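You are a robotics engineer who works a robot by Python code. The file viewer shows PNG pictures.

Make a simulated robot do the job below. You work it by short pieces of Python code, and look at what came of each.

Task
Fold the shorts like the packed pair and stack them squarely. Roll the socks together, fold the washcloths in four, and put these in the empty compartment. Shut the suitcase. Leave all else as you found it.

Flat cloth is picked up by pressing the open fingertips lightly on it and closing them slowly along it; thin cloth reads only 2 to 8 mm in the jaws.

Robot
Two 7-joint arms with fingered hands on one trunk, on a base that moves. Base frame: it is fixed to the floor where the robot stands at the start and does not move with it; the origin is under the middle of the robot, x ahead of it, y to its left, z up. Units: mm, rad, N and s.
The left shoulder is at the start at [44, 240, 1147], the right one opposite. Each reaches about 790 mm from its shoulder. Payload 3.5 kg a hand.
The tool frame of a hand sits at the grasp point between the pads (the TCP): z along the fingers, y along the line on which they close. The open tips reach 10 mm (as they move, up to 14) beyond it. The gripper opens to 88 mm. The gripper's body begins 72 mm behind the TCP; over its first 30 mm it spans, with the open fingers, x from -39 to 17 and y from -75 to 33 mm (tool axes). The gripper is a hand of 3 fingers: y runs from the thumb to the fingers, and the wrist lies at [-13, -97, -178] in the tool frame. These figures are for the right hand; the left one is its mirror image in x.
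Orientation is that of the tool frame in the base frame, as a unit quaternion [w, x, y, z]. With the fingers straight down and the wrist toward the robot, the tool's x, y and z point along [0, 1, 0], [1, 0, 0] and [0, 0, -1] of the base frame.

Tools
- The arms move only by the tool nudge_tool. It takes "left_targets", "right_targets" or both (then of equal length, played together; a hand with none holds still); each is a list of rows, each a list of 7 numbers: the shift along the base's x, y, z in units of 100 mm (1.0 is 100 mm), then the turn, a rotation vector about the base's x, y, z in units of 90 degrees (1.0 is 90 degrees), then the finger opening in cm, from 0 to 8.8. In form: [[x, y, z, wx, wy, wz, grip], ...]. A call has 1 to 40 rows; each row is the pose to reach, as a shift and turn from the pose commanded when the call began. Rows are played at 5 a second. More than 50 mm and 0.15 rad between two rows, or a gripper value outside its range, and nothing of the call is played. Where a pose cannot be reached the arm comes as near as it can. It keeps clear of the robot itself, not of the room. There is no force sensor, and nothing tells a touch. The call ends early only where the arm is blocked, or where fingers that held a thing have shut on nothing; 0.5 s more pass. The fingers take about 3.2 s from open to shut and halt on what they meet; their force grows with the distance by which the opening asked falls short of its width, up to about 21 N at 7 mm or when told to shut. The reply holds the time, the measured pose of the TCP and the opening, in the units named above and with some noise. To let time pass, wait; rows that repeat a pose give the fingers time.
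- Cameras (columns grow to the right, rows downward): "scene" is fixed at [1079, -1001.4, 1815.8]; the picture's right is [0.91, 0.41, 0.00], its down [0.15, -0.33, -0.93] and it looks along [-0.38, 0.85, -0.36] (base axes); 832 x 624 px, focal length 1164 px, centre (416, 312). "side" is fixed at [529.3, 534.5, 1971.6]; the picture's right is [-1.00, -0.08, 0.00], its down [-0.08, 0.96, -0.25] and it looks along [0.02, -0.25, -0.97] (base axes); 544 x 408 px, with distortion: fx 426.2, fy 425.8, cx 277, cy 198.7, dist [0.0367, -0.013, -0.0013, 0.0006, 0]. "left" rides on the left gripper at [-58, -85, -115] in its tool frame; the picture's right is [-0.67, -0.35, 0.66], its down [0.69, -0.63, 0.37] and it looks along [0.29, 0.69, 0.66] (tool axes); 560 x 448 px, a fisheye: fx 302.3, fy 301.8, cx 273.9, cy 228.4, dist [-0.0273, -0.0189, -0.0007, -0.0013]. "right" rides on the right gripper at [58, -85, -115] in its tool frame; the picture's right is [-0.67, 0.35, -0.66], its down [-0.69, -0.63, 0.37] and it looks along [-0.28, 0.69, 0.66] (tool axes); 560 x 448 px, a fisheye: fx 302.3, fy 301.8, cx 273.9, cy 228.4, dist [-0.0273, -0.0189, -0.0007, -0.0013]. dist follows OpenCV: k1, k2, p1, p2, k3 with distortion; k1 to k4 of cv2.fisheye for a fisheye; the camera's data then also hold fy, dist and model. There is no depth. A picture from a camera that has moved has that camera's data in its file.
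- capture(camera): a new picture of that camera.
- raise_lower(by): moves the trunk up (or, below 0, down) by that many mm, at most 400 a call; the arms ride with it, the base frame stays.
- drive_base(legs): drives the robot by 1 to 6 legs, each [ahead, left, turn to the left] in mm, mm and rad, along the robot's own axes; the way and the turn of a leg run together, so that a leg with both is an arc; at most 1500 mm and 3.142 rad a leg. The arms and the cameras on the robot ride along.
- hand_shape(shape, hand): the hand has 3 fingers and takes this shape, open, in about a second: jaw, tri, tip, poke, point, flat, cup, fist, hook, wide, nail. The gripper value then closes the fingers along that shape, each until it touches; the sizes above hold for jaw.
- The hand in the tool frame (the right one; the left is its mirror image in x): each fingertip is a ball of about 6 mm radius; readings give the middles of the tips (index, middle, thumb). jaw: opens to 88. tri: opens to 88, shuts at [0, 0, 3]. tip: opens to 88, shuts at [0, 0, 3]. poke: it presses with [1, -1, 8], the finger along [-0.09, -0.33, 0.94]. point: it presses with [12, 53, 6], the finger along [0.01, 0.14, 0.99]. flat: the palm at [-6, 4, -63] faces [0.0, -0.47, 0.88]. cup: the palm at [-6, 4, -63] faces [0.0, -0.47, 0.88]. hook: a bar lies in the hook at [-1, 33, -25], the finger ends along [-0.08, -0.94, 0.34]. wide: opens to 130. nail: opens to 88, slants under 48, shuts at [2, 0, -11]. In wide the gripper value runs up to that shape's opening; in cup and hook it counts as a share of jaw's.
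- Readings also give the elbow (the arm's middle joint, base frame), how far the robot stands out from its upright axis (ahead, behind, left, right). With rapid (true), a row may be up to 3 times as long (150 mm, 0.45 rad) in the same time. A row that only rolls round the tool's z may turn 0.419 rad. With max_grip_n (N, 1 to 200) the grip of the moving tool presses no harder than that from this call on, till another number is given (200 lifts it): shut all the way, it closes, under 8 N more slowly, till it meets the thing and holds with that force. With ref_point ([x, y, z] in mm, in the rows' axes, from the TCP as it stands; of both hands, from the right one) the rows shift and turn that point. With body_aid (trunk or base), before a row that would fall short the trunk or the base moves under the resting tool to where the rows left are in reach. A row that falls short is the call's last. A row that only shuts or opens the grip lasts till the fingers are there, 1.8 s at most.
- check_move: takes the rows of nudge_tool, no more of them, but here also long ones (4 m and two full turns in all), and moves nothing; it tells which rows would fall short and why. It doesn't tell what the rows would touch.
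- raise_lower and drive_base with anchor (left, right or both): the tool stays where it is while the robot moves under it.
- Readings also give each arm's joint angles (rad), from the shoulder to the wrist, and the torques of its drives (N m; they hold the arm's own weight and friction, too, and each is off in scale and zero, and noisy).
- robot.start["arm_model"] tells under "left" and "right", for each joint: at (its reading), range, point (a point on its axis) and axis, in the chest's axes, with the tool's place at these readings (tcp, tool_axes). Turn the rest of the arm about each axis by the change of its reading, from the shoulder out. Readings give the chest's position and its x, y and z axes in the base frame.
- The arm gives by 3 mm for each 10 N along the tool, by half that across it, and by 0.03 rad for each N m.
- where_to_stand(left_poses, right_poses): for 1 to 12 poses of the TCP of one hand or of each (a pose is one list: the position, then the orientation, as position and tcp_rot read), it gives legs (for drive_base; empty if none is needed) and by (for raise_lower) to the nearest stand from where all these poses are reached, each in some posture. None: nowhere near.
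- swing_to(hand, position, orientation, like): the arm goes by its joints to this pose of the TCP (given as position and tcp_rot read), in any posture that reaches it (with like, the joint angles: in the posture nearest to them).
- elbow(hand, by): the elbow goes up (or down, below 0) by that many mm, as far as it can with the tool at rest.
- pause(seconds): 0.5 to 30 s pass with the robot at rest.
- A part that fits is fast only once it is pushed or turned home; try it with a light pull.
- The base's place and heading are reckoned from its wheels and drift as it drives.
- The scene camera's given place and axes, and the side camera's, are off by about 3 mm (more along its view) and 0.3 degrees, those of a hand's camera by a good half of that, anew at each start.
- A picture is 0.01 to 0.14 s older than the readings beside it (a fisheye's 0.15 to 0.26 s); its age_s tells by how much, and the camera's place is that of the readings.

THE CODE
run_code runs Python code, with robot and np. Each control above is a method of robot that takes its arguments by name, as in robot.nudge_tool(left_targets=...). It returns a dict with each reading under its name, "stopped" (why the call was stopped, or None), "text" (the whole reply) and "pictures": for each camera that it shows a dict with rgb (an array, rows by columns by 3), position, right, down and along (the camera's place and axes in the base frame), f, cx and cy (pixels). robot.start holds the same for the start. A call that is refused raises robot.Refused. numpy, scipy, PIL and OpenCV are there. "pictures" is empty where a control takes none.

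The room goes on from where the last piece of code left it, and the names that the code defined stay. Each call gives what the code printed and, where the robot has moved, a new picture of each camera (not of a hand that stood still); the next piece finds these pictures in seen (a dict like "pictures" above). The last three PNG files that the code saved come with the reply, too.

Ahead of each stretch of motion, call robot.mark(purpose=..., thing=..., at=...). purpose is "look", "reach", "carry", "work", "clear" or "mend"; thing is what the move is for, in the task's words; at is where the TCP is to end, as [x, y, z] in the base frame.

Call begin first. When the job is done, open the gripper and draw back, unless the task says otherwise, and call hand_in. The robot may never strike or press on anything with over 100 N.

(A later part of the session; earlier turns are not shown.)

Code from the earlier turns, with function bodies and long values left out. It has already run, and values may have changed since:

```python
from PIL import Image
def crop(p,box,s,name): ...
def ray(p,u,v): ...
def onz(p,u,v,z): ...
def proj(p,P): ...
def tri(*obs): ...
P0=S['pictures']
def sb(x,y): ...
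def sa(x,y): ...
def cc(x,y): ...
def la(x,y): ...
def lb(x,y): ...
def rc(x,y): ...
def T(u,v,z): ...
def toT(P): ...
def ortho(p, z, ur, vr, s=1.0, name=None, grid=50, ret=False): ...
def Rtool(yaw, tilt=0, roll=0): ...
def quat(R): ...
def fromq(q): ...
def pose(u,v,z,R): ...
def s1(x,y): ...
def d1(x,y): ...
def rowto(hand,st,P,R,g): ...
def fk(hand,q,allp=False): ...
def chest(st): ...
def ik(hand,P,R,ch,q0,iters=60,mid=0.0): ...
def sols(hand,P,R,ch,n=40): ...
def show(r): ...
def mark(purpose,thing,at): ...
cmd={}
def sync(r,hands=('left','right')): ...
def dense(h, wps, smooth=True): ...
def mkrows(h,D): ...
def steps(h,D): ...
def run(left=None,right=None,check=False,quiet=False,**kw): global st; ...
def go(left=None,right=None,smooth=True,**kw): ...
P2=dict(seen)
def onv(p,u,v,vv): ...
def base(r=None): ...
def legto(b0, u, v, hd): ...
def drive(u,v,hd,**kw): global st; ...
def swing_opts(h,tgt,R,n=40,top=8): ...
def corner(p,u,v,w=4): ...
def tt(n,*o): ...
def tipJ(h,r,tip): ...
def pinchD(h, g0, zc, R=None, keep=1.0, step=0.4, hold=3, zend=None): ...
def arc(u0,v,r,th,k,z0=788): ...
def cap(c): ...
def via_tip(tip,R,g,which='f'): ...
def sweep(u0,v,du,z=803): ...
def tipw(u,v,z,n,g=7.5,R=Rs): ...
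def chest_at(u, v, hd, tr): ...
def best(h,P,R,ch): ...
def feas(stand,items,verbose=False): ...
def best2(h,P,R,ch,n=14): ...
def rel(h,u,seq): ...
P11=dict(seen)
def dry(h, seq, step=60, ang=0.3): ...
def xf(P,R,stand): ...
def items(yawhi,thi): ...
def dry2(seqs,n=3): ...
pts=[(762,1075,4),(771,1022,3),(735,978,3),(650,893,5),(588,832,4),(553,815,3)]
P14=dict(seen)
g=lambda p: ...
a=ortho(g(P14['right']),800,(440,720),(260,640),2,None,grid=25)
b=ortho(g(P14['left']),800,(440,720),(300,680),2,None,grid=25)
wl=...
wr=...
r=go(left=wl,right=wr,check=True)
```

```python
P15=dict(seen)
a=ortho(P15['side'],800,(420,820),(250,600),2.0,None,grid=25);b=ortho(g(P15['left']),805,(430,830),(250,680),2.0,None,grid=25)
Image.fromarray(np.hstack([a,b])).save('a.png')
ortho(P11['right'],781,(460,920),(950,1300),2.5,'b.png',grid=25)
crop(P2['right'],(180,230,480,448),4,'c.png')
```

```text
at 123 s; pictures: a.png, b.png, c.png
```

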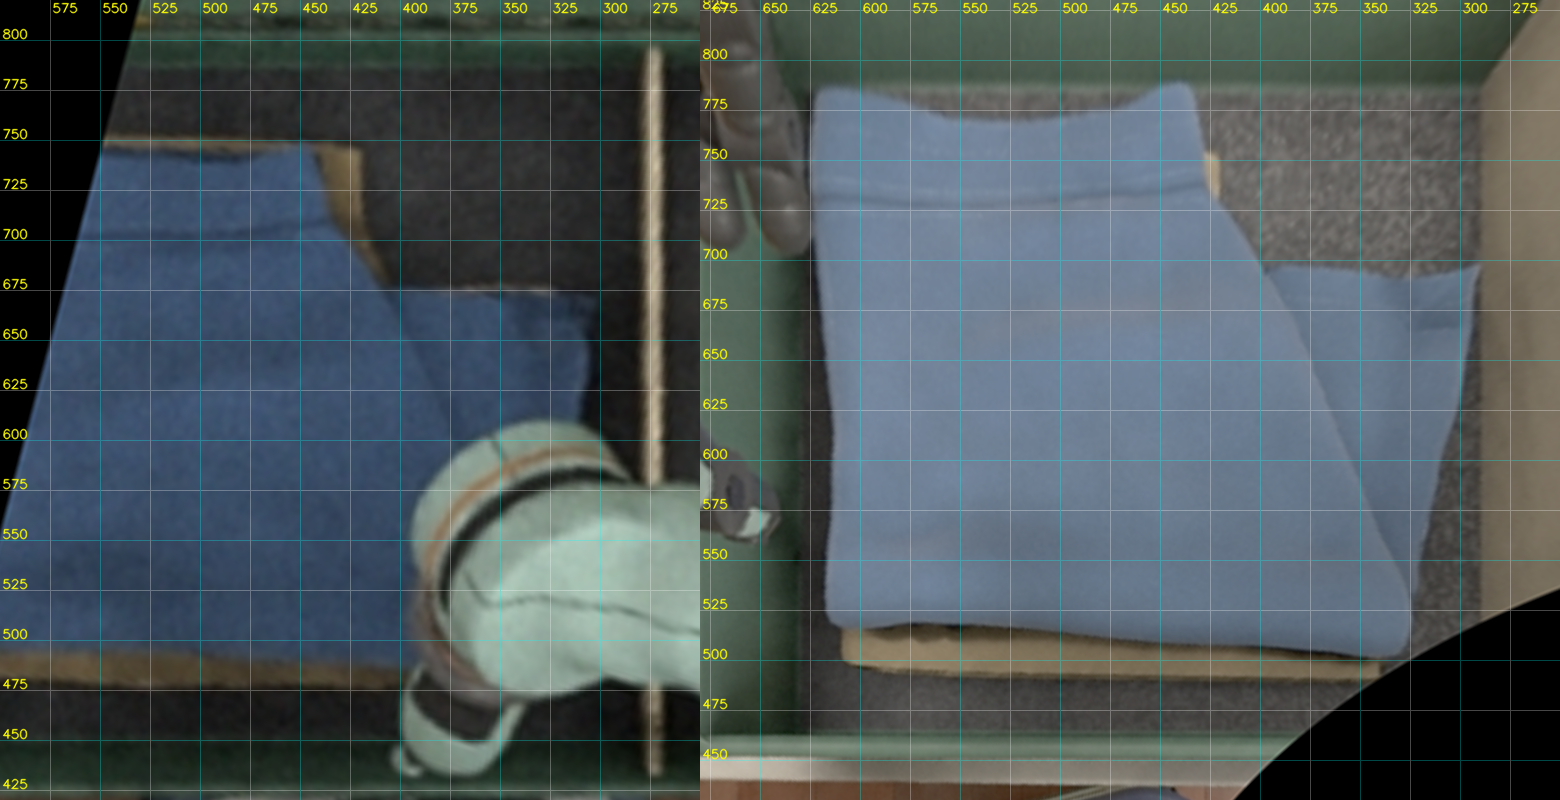

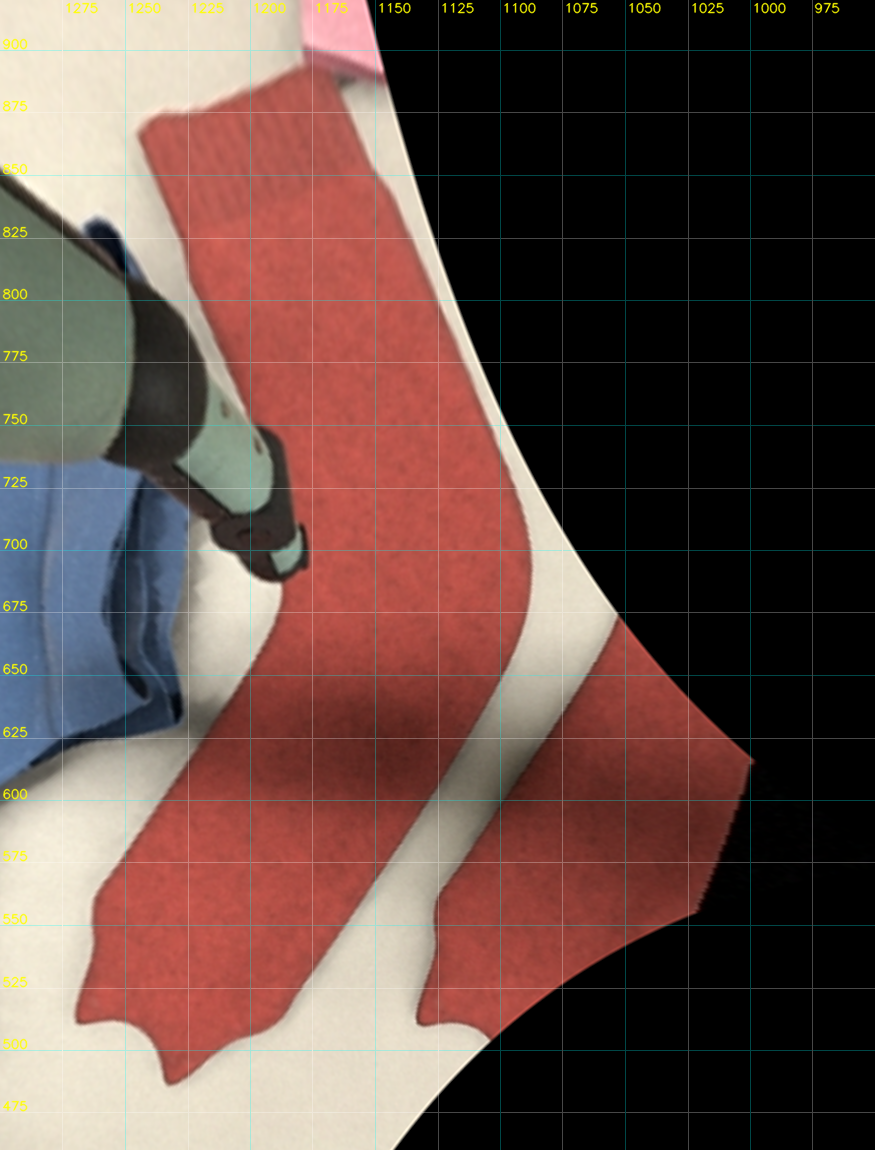

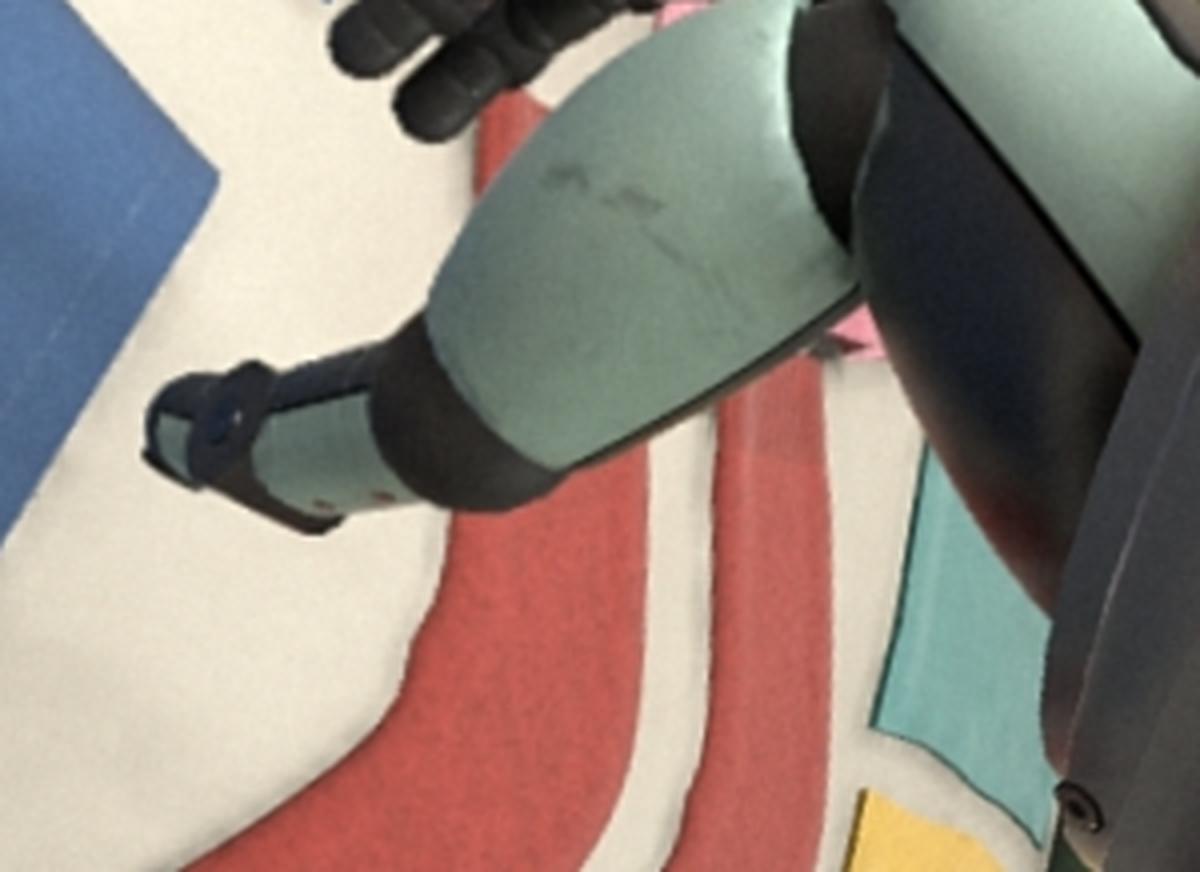

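```python
it=[('left',(822,1075,790),Rtool(-70)),('left',(822,1075,945),Rtool(-70)),('left',(822,1212,795),Rtool(-70)),('right',(565,1100,790),Rtool(57)),('right',(565,1100,945),Rtool(57)),('right',(565,1237,795),Rtool(57))]
for s in [(190,1060,0,175),(190,1100,-10,175),(160,1080,-10,125)]: print(s,feas(s,it))
for h,vs in (('left',(1050,1150,1250)),('right',(1300,1400))):
  for tr in (175,260):
    for u in (20,100):
      for v in vs:
        print(h,(u,v,tr),feas((u,v,0,tr),[(h,(530,1220,805),Rtool(-33,t)) for t in (40,0,-50)]+[(h,(620,1160,815),Rtool(y,t)) for y in (-33,20) for t in (40,0,-50)]))
```

```text
(190, 1060, 0, 175) [0.89, 0.95, 0.95, 0.38, 0.26, 0.63]
(190, 1100, -10, 175) [1.08, 1.0, 1.12, 0.45, 0.34, 0.56]
(160, 1080, -10, 125) [1.08, 0.9, 1.06, 0.43, 0.44, 0.57]
left (20, 1050, 175) [0.47, 0.51, 0.7, 0.74, 0.91, -1.0, 0.8, 0.88, 0.46]
left (20, 1150, 175) [0.45, 0.57, 0.67, 0.81, 1.03, -1.0, 0.65, 0.74, -1.0]
left (20, 1250, 175) [0.57, 0.74, 0.5, 0.89, 0.76, -1.0, 0.36, 0.51, -1.0]
left (100, 1050, 175) [0.24, 0.22, 0.74, 0.45, 0.56, 0.66, 0.53, 0.57, 0.7]
left (100, 1150, 175) [0.22, 0.27, 0.7, 0.52, 0.68, 0.64, 0.46, 0.5, 0.77]
left (100, 1250, 175) [0.35, 0.46, 0.68, 0.7, 0.86, -1.0, 0.35, 0.49, 0.52]
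left (20, 1050, 260) [0.86, 0.82, 0.79, 1.02, 1.1, -1.0, 0.74, 0.94, -1.0]
left (20, 1150, 260) [0.86, 0.88, 0.38, 0.88, 0.85, -1.0, 0.47, 0.63, -1.0]
left (20, 1250, 260) [0.9, 0.87, -1.0, 0.66, 0.51, -1.0, -1.0, -1.0, -1.0]
left (100, 1050, 260) [0.62, 0.53, 0.92, 0.84, 0.86, 0.53, 0.74, 0.87, 0.77]
left (100, 1150, 260) [0.62, 0.57, 0.81, 0.9, 0.97, -1.0, 0.54, 0.66, 0.38]
left (100, 1250, 260) [0.74, 0.74, 0.47, 0.76, 0.69, -1.0, 0.19, 0.42, -1.0]
right (20, 1300, 175) [-1.0, 0.22, 0.8, 0.7, 0.71, 0.69, 0.66, 0.85, -1.0]
right (20, 1400, 175) [0.35, 0.49, 0.73, 0.73, 0.83, 0.68, 0.7, 0.85, 0.4]
right (100, 1300, 175) [-1.0, -1.0, 0.75, 0.16, 0.39, 0.73, 0.38, 0.5, 0.63]
right (100, 1400, 175) [-1.0, 0.07, 0.69, 0.45, 0.49, 0.67, 0.43, 0.51, 0.65]
right (20, 1300, 260) [0.53, 0.69, 0.76, 0.66, 0.81, -1.0, 1.06, 1.15, -1.0]
right (20, 1400, 260) [0.66, 0.82, 0.98, 0.74, 1.04, -1.0, 1.1, 1.18, -1.0]
right (100, 1300, 260) [0.55, 0.5, 0.91, 0.68, 0.81, 0.9, 0.77, 0.8, 0.62]
right (100, 1400, 260) [0.65, 0.52, 0.98, 0.74, 0.78, 0.91, 0.8, 0.8, 0.76]
at 123 s; pictures: none, as the robot has not moved
```

```python
mark('reach','socks',(822,1075,850))
drive(180,1080,-5)
st=robot.raise_lower(by=-125);show(st);sync(st)
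wl=[((760,1100,880),Rtool(-58),4.0,6),((822,1080,850),Rtool(-70),4.0,4)]
wr=[((560,1020,880),Rtool(82),4.0,6),((570,1098,850),Rtool(57),4.0,4)]
r=go(left=wl,right=wr,check=True)
if 'every row' in r['text']: go(left=wl,right=wr)
```

```text
leg [ 98.551 661.158  -0.348]
left: T[ 611.5 1072.8  991.5] y[ 0.94 -0.33 -0.09] z[-0.08  0.03 -1.  ] open 51.1 el[ 528. 1401. 1164.] q[ 1.22  0.74 -1.16  2.11  1.37 -1.8   1.86]
    tips [[-5.2, 31.0, 4.3], [9.0, 30.4, 2.6], [0.2, -32.4, 1.9]] tq [12.32, 2.66, 6.83, 1.03, -0.33, 0.01, 0.08]
right: T[538.2 863.8 990.7] y[-0.64  0.75 -0.18] z[ 0.12 -0.13 -0.98] open 49.7 el[ 411.  599. 1179.] q[ 1.08  1.05 -0.99  1.96  2.4  -1.77 -0.73]
    tips [[5.3, 29.7, 3.3], [-9.1, 31.4, 3.1], [-0.3, -32.3, 2.9]] tq [16.38, 4.83, 7.12, -0.19, 0.35, 0.1, -0.07]
base [ 186. 1063.] hd -4.9 chest [ 179. 1061. 1224.] bow 3.9 travel [-299.0, 155.0] t 127.0
left: T[ 611.5 1074.5  867.9] y[ 0.94 -0.33 -0.08] z[-0.08  0.03 -1.  ] open 51.1 el[ 579. 1398. 1066.] q[ 1.48  0.84 -1.28  2.28  1.43 -1.82  2.08]
    tips [[-5.2, 31.0, 4.3], [9.0, 30.4, 2.6], [0.2, -32.4, 1.9]] tq [11.63, 2.73, 6.22, 0.92, -0.33, -0.02, 0.06]
right: T[538.1 865.3 867.1] y[-0.64  0.75 -0.18] z[ 0.12 -0.13 -0.98] open 49.7 el[ 439.  579. 1064.] q[ 1.22  1.2  -1.    2.16  2.38 -1.66 -0.68]
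    tips [[5.3, 29.7, 3.3], [-9.1, 31.4, 3.1], [-0.3, -32.3, 2.9]] tq [13.56, 5.24, 6.52, -0.37, 0.21, 0.14, -0.06]
base [ 186. 1063.] hd -4.9 chest [ 222. 1060. 1094.] bow 12.1 travel [-174.0, 280.0] t 129.1
left 10 rows; max step [33.837  0.113]
right 10 rows; max step [34.68   0.144]
every row is in reach
left: T[ 822.6 1080.8  848.2] y[ 0.34 -0.94 -0.  ] z[-0.01 -0.   -1.  ] open 40.0 el[ 582. 1366. 1026.] q[ 1.37  0.67 -0.98  1.19  1.9  -1.21 -0.15]
    tips [[-4.4, 26.1, 3.0], [9.3, 25.6, 3.2], [0.7, -27.3, 3.7]] tq [16.32, 4.57, 6.29, 2.21, 0.08, 0.24, 0.17]
right: T[ 571.  1099.4  848.6] y[ 0.55  0.84 -0.  ] z[-0. -0. -1.] open 40.0 el[ 534.  726. 1009.] q[ 1.37  0.6  -1.22  2.14  1.25 -1.41  1.17]
    tips [[5.4, 26.3, 2.7], [-8.7, 26.0, 4.7], [0.1, -27.8, 2.8]] tq [16.47, 1.86, 6.86, 0.26, -0.16, 0.1, 0.02]
base [ 186. 1063.] hd -4.9 chest [ 223. 1061. 1094.] bow 12.2 travel [-174.0, 280.0] t 131.7
left joints allow a turn about the tool's z of: [0.698, -2.618]
right joints allow a turn about the tool's z of: [1.222, -2.443]
at 132 s; pictures: scene, right, left, side
```

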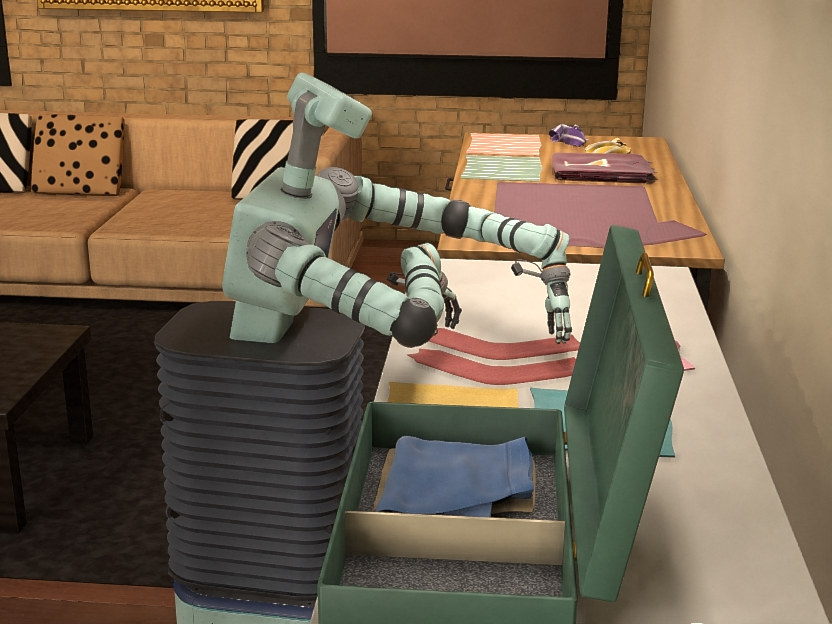

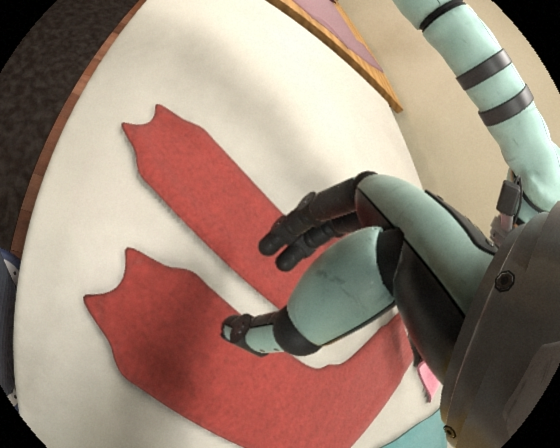

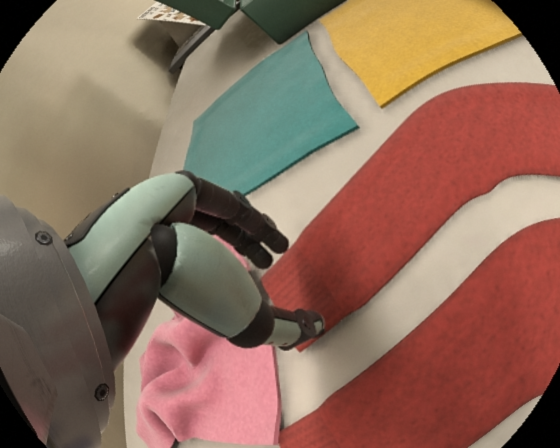

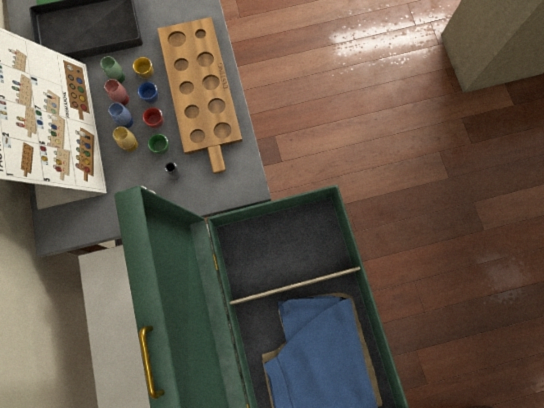

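```python
P16=dict(seen)
a=ortho(P16['left'],783,(460,960),(900,1300),2,None,grid=25);b=ortho(P16['right'],783,(460,960),(900,1300),2,None,grid=25)
Image.fromarray(np.hstack([a,b])).save('a.png')
```

```text
at 132 s; pictures: a.png
```

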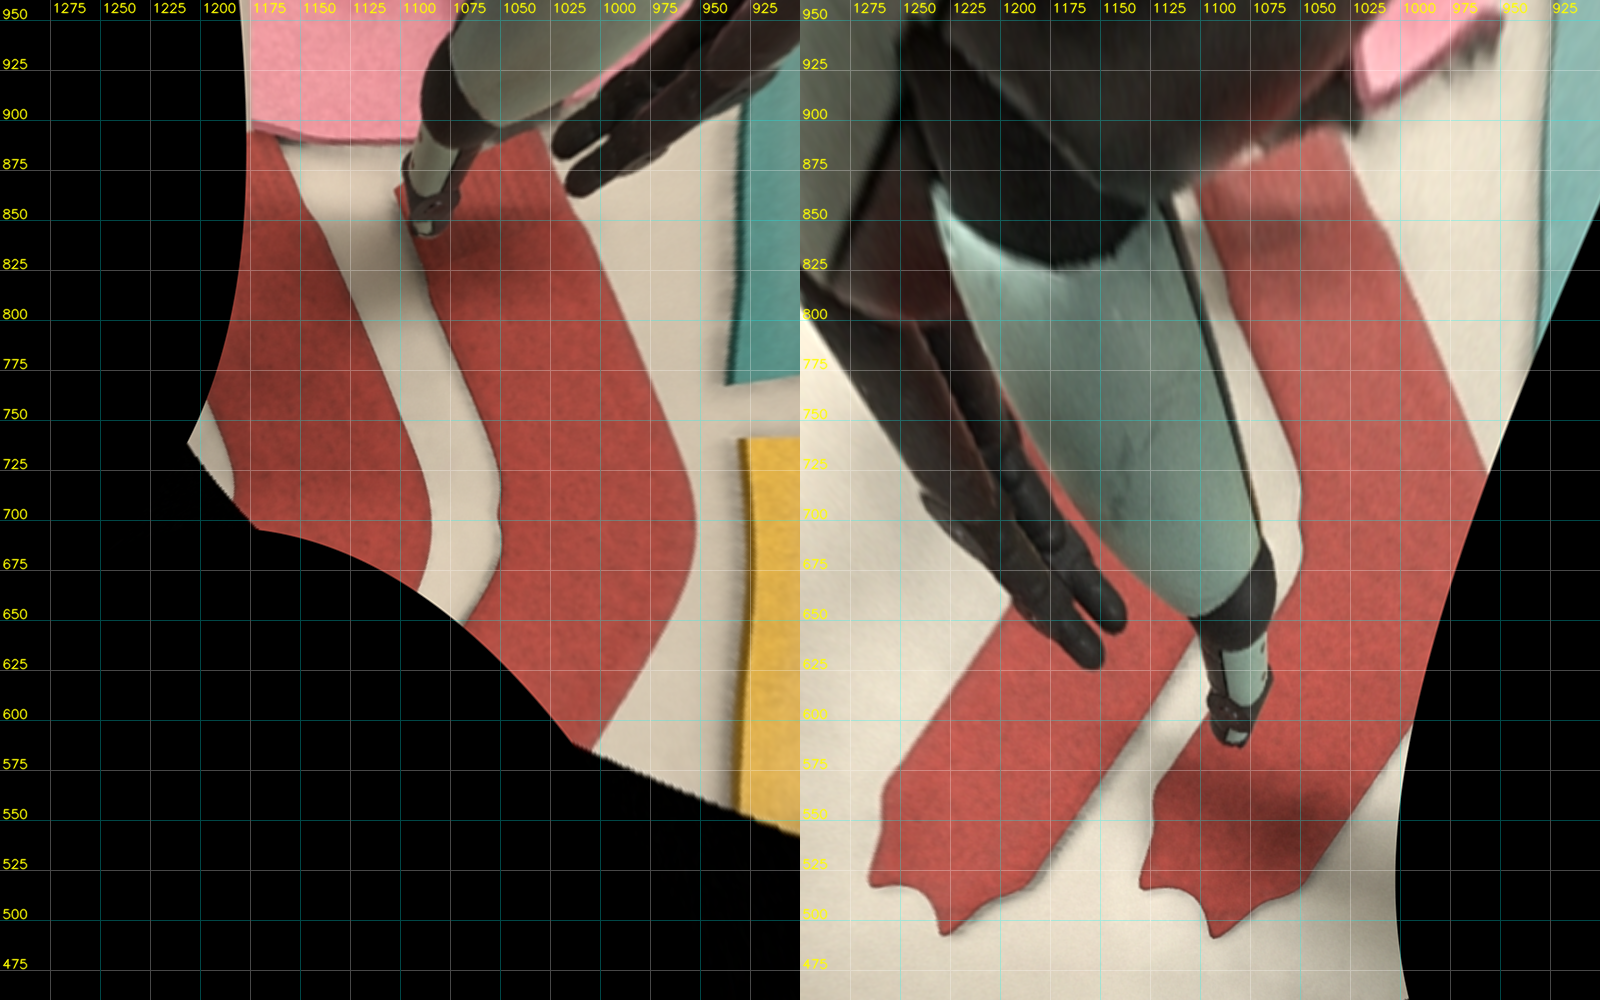

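```python
mark('reach','socks',(836,1069,788))
go(left=[((836,1069,808),Rtool(-70,-1),4.0,3),((836,1069,788),None,None,3)],right=[((558,1101,808),Rtool(57,-4),4.0,3),((558,1101,788),None,None,3)])
mark('work','socks',(842,1052,788))
run(pinchD('left',4.0,788,keep=-1,hold=4),pinchD('right',4.0,788,keep=1,hold=4))
```

```text
left: T[ 836.7 1068.6  790.7] y[ 0.34 -0.94 -0.01] z[-0.    0.01 -1.  ] open 39.8 el[ 581. 1329.  998.] q[ 1.33  0.53 -0.97  0.97  1.84 -1.14 -0.32]
    tips [[-4.3, 24.9, 3.2], [8.8, 25.0, 3.4], [0.7, -27.3, 3.7]] tq [10.47, 3.31, 1.97, 0.99, -0.42, -0.52, -0.02]
right: T[ 558.3 1102.7  790.6] y[ 0.55  0.83 -0.06] z[-0.04 -0.05 -1.  ] open 40.1 el[525. 737. 975.] q[ 1.28  0.53 -1.31  2.06  1.15 -1.38  1.15]
    tips [[5.0, 25.1, 3.3], [-8.9, 26.7, 2.9], [0.1, -27.8, 2.8]] tq [10.01, 2.59, 1.87, 0.2, 0.65, -0.11, -0.12]
base [ 186. 1063.] hd -4.9 chest [ 221. 1061. 1094.] bow 12.0 travel [-174.0, 280.0] t 133.3
left joints allow a turn about the tool's z of: [0.349, -2.269]
right joints allow a turn about the tool's z of: [1.222, -4.887]
left: T[ 843.3 1052.   790. ] y[ 0.34 -0.94 -0.01] z[-0.    0.01 -1.  ] open 5.8 el[ 585. 1306. 1001.] q[ 1.37  0.46 -0.97  0.87  1.84 -1.14 -0.35]
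    tips [[-8.7, 7.5, 2.1], [8.5, 4.9, 0.9], [-1.8, -6.1, 0.7]] tq [11.36, 1.66, 1.86, 1.07, -0.18, -0.41, -0.03]
right: T[ 548.3 1087.   788.3] y[ 0.55  0.84 -0.07] z[-0.04 -0.06 -1.  ] open 6.5 el[520. 722. 975.] q[ 1.26  0.58 -1.32  2.13  1.14 -1.4   1.17]
    tips [[10.0, 4.0, 2.1], [-9.9, 7.9, 2.3], [0.6, -3.5, -0.3]] tq [14.26, 1.63, 5.25, 0.77, 0.18, -0.05, -0.02]
base [ 186. 1063.] hd -4.9 chest [ 222. 1061. 1094.] bow 12.1 travel [-174.0, 280.0] t 136.0
left joints allow a turn about the tool's z of: [0.175, -2.094]
right joints allow a turn about the tool's z of: [1.047, -4.887]
at 136 s; pictures: scene, right, left, side
```

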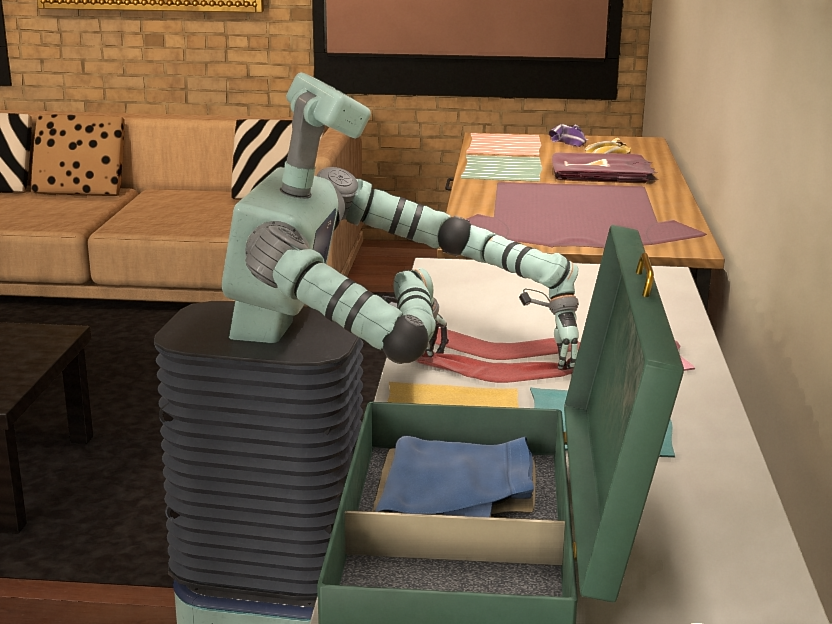

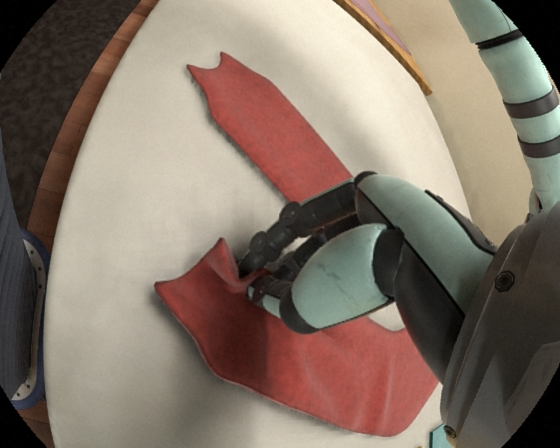

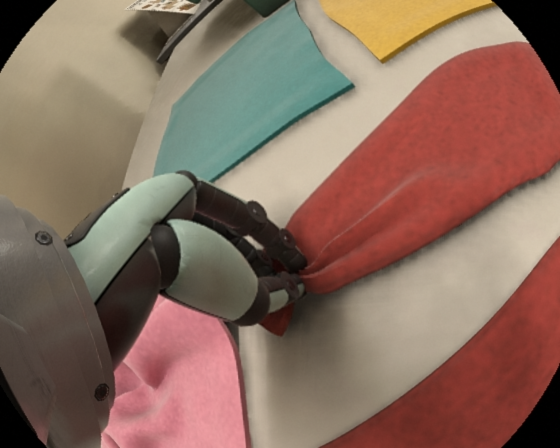

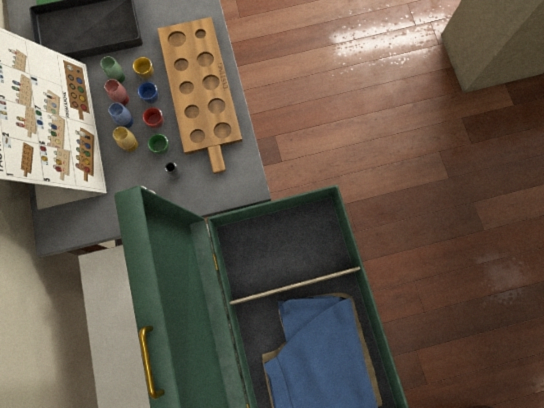

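```python
seq=[(3,850,3),(14,925,4),(30,912,2),(80,852,4),(135,799,4)]
wl=[((843,1052+dv,z),Rtool(-70,0),0,n) for dv,z,n in seq]
wr=[((548,1087+dv,z),Rtool(57,-3),0,n) for dv,z,n in seq]
r=go(left=wl,right=wr,check=True)
if 'every row' in r['text']:
    mark('carry','socks',(843,1187,799));go(left=wl,right=wr)
    crop(cap('scene'),(380,290,620,410),5,'a.png')
```

```text
left 17 rows; max step [25.499  0.006]
right 17 rows; max step [25.521  0.006]
every row is in reach
left: T[ 844.  1188.   797.7] y[ 0.34 -0.94 -0.  ] z[-0.01 -0.   -1.  ] open 1.6 el[ 560. 1403.  999.] q[ 1.21  0.75 -0.86  1.05  1.99 -1.25 -0.48]
    tips [[-4.5, 6.3, 3.5], [9.1, 6.5, 1.9], [3.2, -3.5, 0.9]] tq [15.55, 5.02, 5.73, 2.01, 0.05, 0.15, 0.13]
right: T[ 548.7 1222.3  798. ] y[ 0.54  0.84 -0.05] z[-0.03 -0.04 -1.  ] open 2.3 el[539. 855. 985.] q[ 1.42  0.16 -1.35  1.75  1.14 -1.4   1.26]
    tips [[6.5, 4.3, 1.5], [-9.5, 7.6, 2.1], [-1.7, -2.0, 0.3]] tq [14.97, 0.6, 7.34, 1.18, -0.07, 0.17, -0.03]
base [ 186. 1063.] hd -4.7 chest [ 223. 1062. 1095.] bow 12.0 travel [-174.0, 280.0] t 140.7
left joints allow a turn about the tool's z of: [0.524, -2.793]
right joints allow a turn about the tool's z of: [1.222, -1.745]
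at 141 s; pictures: scene, right, left, side, a.png
```

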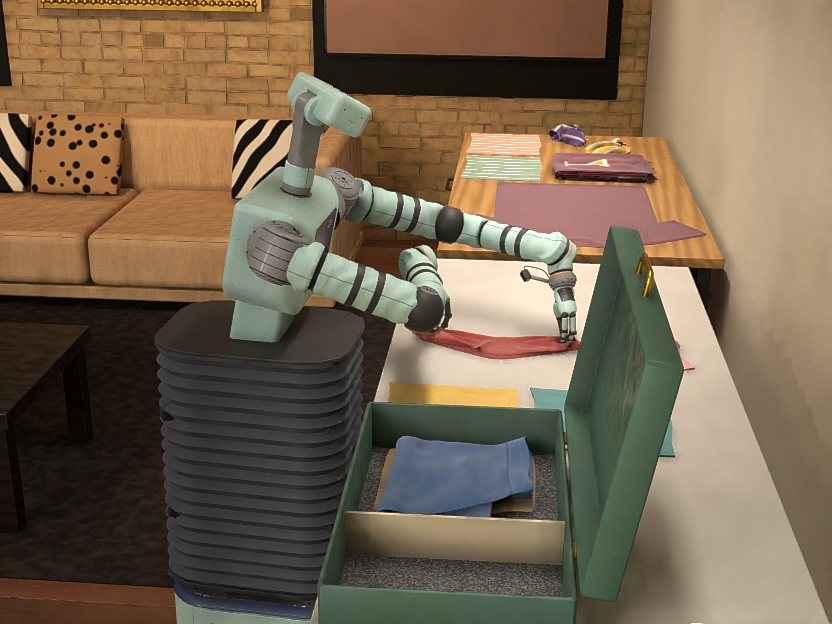

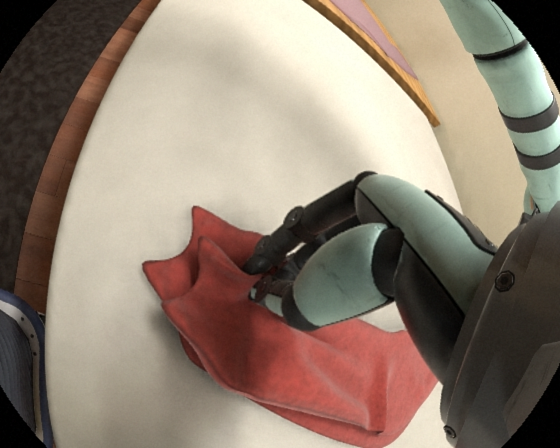

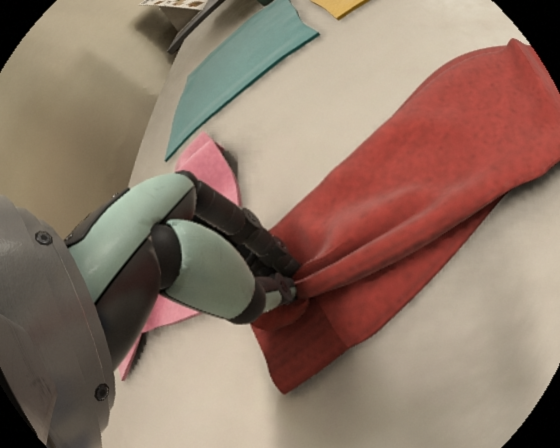

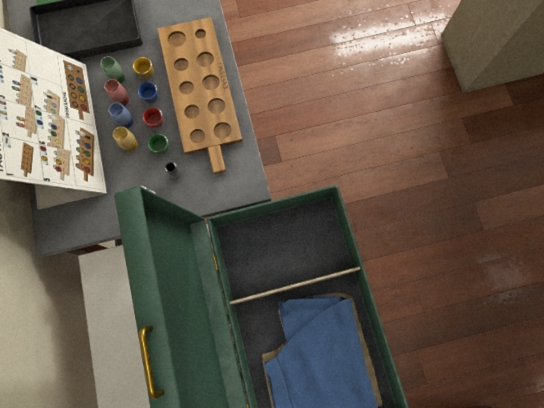

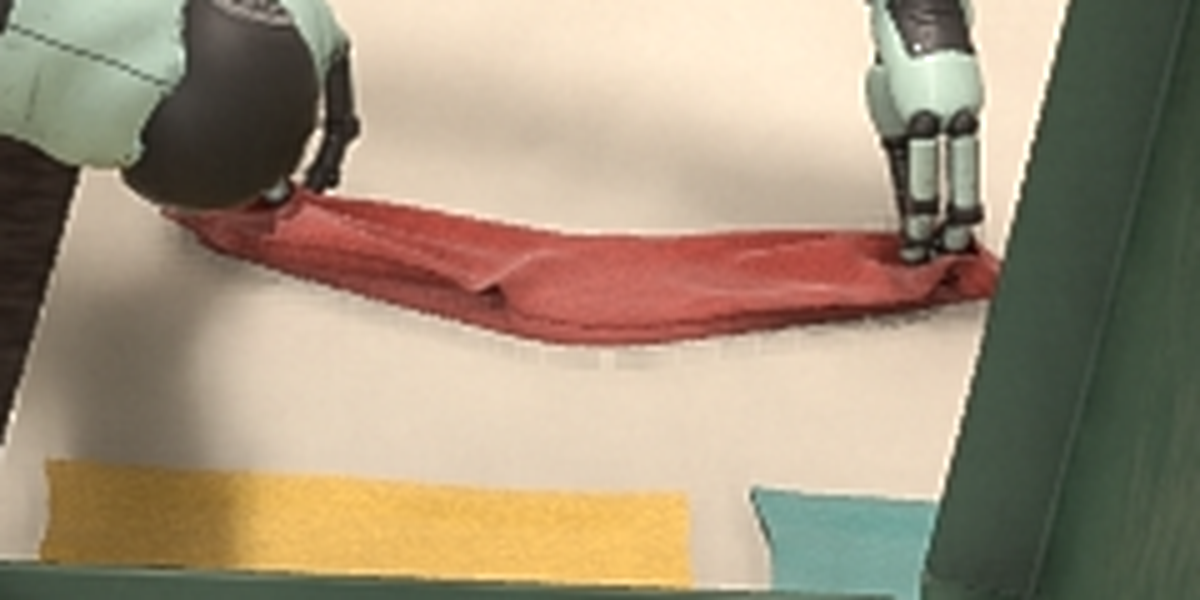

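```python
def opened(h,g,keep,z,R=None):
    p0,R0,_=cmd[h];y=toT(R0.as_matrix()[:,1]);y[2]=0;y/=np.linalg.norm(y)
    p=p0+y*keep*g*5;p[2]=z;return p
pl=opened('left',4.0,-1,797);pr=opened('right',4.0,1,797)
mark('clear','socks',(800,1215,880))
go(left=[(pl,None,4.0,7),(pl+[0,0,40],None,4.0,2),((760,1230,885),Rtool(-50),4.0,4)],right=[(pr,None,4.0,7),(pr+[0,0,40],None,4.0,2),((660,1120,890),Rtool(72),4.0,4)],quiet=True)
mark('reach','socks',(515,1235,840))
drive(60,1050,-5)
wl=[((530,1232,860),Rtool(-33,0),4.4,8)]
wr=[((660,990,880),Rtool(80),4.0,8)]
r=go(left=wl,right=wr,check=True)
if 'every row' in r['text']: go(left=wl,right=wr)
```

```text
Traceback (most recent call last):
  File "code62", line 7, in <module>
    go(left=[(pl,None,4.0,7),(pl+[0,0,40],None,4.0,2),((760,1230,885),Rtool(-50),4.0,4)],right=[(pr,None,4.0,7),(pr+[0,0,40],None,4.0,2),((660,1120,890),Rtool(72),4.0,4)],quiet=True)
    ~~^^^^^^^^^^^^^^^^^^^^^^^^^^^^^^^^^^^^^^^^^^^^^^^^^^^^^^^^^^^^^^^^^^^^^^^^^^^^^^^^^^^^^^^^^^^^^^^^^^^^^^^^^^^^^^^^^^^^^^^^^^^^^^^^^^^^^^^^^^^^^^^^^^^^^^^^^^^^^^^^^^^^^^^^^^^^^^^^
  File "code13", line 48, in go
    return run(dense('left',left,smooth) if left else None,dense('right',right,smooth) if right else None,**kw)
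  File "code13", line 39, in run
    st=robot.nudge_tool(**a,**kw)
Refused: row 11 steps farther than a row can; nothing moved
at 141 s; pictures: scene, side
```

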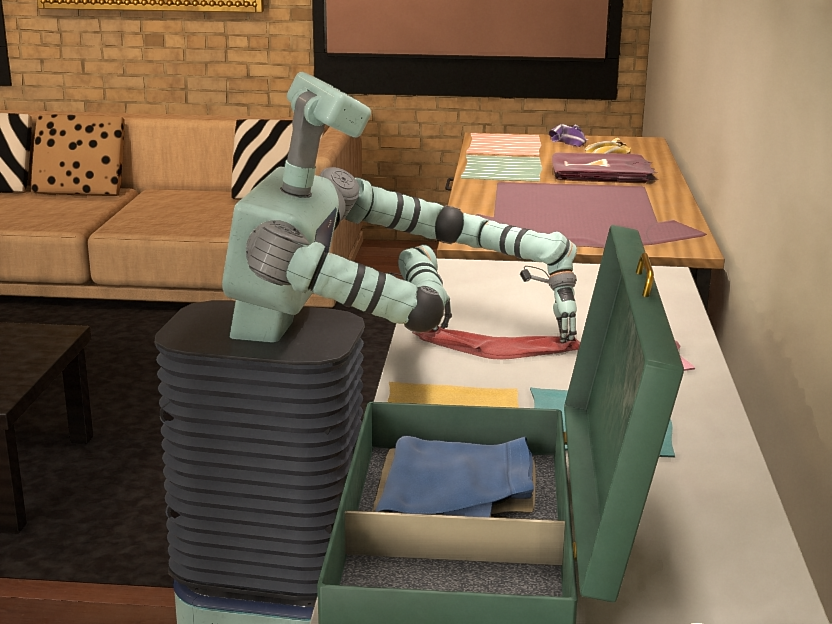

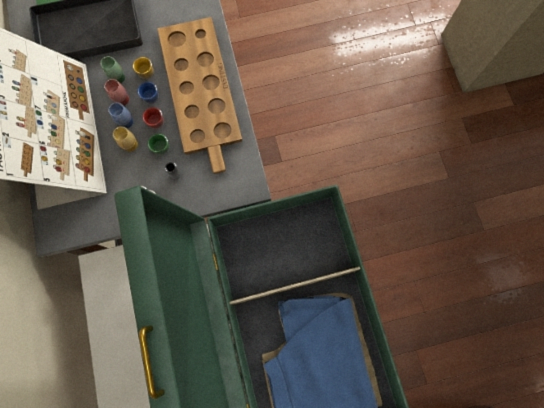

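```python
def go(left=None,right=None,smooth=True,**kw):
    W={h:[list(w) for w in ws] for h,ws in (('left',left),('right',right)) if ws}
    for _ in range(60):
        Ds={h:dense(h,ws,smooth) for h,ws in W.items()};bad=None
        for h,D in Ds.items():
            P=np.array([cmd[h][0]]+[d[0] for d in D]);Rs=[cmd[h][1]]+[d[1] for d in D]
            for i in range(len(D)):
                if np.linalg.norm(P[i+1]-P[i])>47 or (Rs[i+1]*Rs[i].inv()).magnitude()>0.146: bad=i;break
            if bad is not None:break
        if bad is None:break
        for h,ws in W.items():
            k=int(np.searchsorted(np.cumsum([w[3] for w in ws]),bad+1));ws[k][3]+=1
    return run(Ds.get('left'),Ds.get('right'),**kw)
def cgo(**kw):
    r=go(check=True,**kw)
    if 'every row' in r['text']: go(**kw);return True
    return False
mark('clear','socks',(800,1215,880))
ok=cgo(left=[(pl,None,4.0,7),(pl+[0,0,40],None,4.0,2),((760,1240,885),Rtool(-50),4.0,4)],right=[(pr,None,4.0,7),(pr+[0,0,40],None,4.0,2),((620,1090,890),Rtool(72),4.0,4)])
if ok:
    mark('reach','socks',(530,1232,860))
    drive(60,1050,-5)
    cgo(left=[((530,1232,860),Rtool(-33,0),4.4,8)],right=[((660,990,880),Rtool(80),4.0,8)])
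```

```text
left 15 rows; max step [23.077  0.058]
right 15 rows; max step [40.235  0.044]
every row is in reach
left: T[ 760.7 1239.7  883.2] y[ 0.64 -0.77 -0.  ] z[-0. -0. -1.] open 40.7 el[ 495. 1518. 1063.] q[ 1.14  1.25 -0.88  1.79  1.78 -1.1   0.26]
    tips [[-5.7, 25.9, 3.5], [8.8, 26.2, 3.2], [-0.2, -27.4, 3.0]] tq [11.82, 5.53, 7.35, 0.61, -0.07, 0.23, 0.12]
right: T[ 620.9 1090.3  889.3] y[0.31 0.95 0.  ] z[ 0.  0. -1.] open 38.3 el[ 536.  716. 1030.] q[ 1.41  0.64 -1.08  1.94  1.6  -1.29  0.57]
    tips [[5.4, 26.1, 3.0], [-9.3, 25.7, 2.8], [0.0, -26.3, 2.6]] tq [18.13, 2.55, 7.15, 0.0, 0.08, 0.24, 0.01]
base [ 186. 1063.] hd -4.9 chest [ 222. 1062. 1095.] bow 12.1 travel [-174.0, 280.0] t 144.1
left joints allow a turn about the tool's z of: [1.571, -1.92]
right joints allow a turn about the tool's z of: [1.92, -1.745]
leg [-124.678  -23.522   -0.002]
left: T[ 635.8 1227.1  882.9] y[ 0.64 -0.77 -0.  ] z[-0. -0. -1.] open 40.7 el[ 369. 1505. 1063.] q[ 1.14  1.25 -0.88  1.79  1.78 -1.1   0.26]
    tips [[-5.7, 25.9, 3.5], [8.8, 26.2, 3.2], [-0.2, -27.4, 3.0]] tq [12.55, 5.78, 7.5, 0.33, 0.06, 0.13, 0.12]
right: T[ 495.9 1077.8  888.9] y[ 0.31  0.95 -0.  ] z[ 0. -0. -1.] open 38.3 el[ 411.  704. 1030.] q[ 1.41  0.64 -1.08  1.94  1.6  -1.29  0.57]
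    tips [[5.4, 26.1, 3.0], [-9.3, 25.7, 2.8], [0.0, -26.3, 2.6]] tq [17.59, 2.53, 7.55, 0.09, 0.07, 0.3, -0.04]
base [  62. 1053.] hd -4.5 chest [  97. 1048. 1095.] bow 12.1 travel [-175.0, 280.0] t 145.9
left 8 rows; max step [13.541  0.038]
right 8 rows; max step [23.285  0.017]
every row is in reach
left: T[ 529.8 1232.1  860.5] y[ 0.84 -0.55  0.  ] z[ 0. -0. -1.] open 43.4 el[ 314. 1545. 1080.] q[ 0.95  1.46 -0.88  2.32  1.28 -1.09  1.06]
    tips [[-5.0, 28.1, 2.6], [9.2, 28.1, 3.5], [-0.2, -28.6, 2.6]] tq [8.99, 5.57, 6.27, 0.35, -0.17, 0.08, 0.09]
right: T[659.6 990.3 880.1] y[0.17 0.98 0.  ] z[-0.  0. -1.] open 38.3 el[ 420.  725. 1032.] q[ 1.43  0.56 -0.92  1.16  2.06 -1.42 -0.32]
    tips [[5.4, 26.1, 3.0], [-9.3, 25.7, 2.8], [0.0, -26.3, 2.6]] tq [21.44, 5.07, 6.71, 0.76, 0.24, 0.35, 0.02]
base [  62. 1053.] hd -4.5 chest [  97. 1049. 1095.] bow 12.1 travel [-175.0, 280.0] t 148.0
left joints allow a turn about the tool's z of: [2.443, -1.222]
right joints allow a turn about the tool's z of: [2.967, -0.524]
at 148 s; pictures: scene, right, left, side
```

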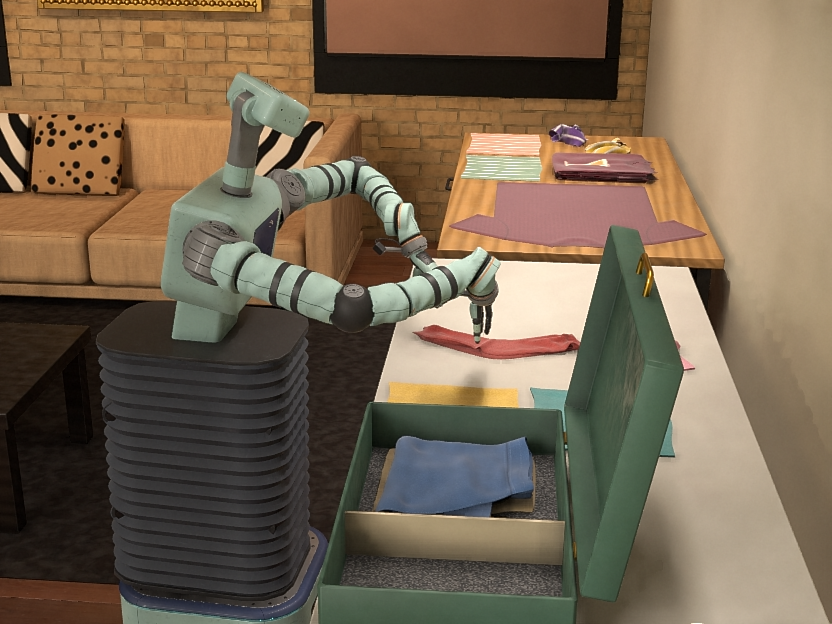

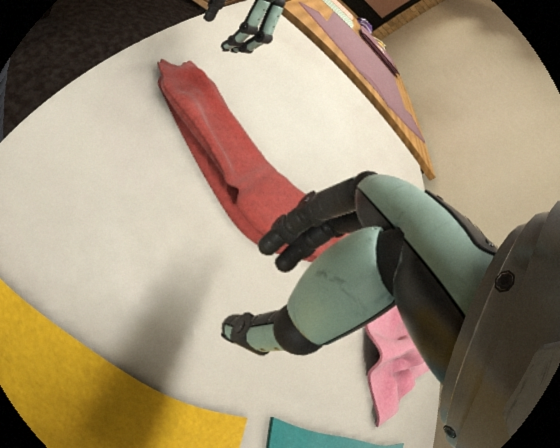

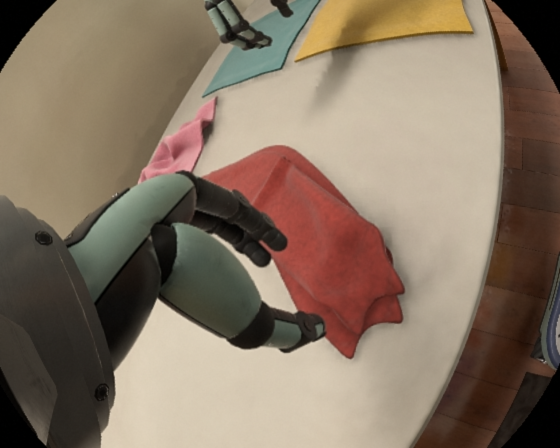

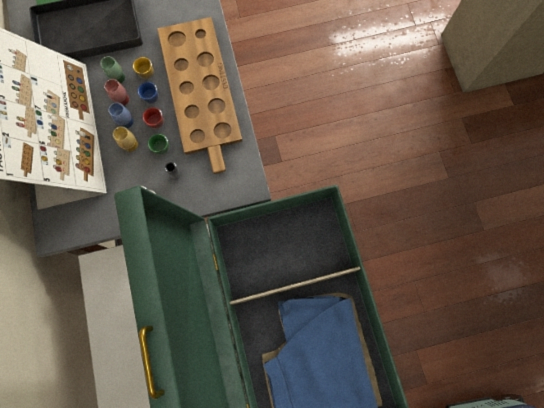

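```python
P17=dict(seen)
def two(P,z,ur,vr,s,name='a.png',grid=25):
    a=ortho(P['left'],z,ur,vr,s,None,grid=grid);b=ortho(P['right'],z,ur,vr,s,None,grid=grid)
    Image.fromarray(np.hstack([a,b])).save(name)
two(P17,784,(450,920),(1020,1320),2.4)
crop(P17['scene'],(400,310,600,380),7,'b.png')
```

```text
at 148 s; pictures: a.png, b.png
```

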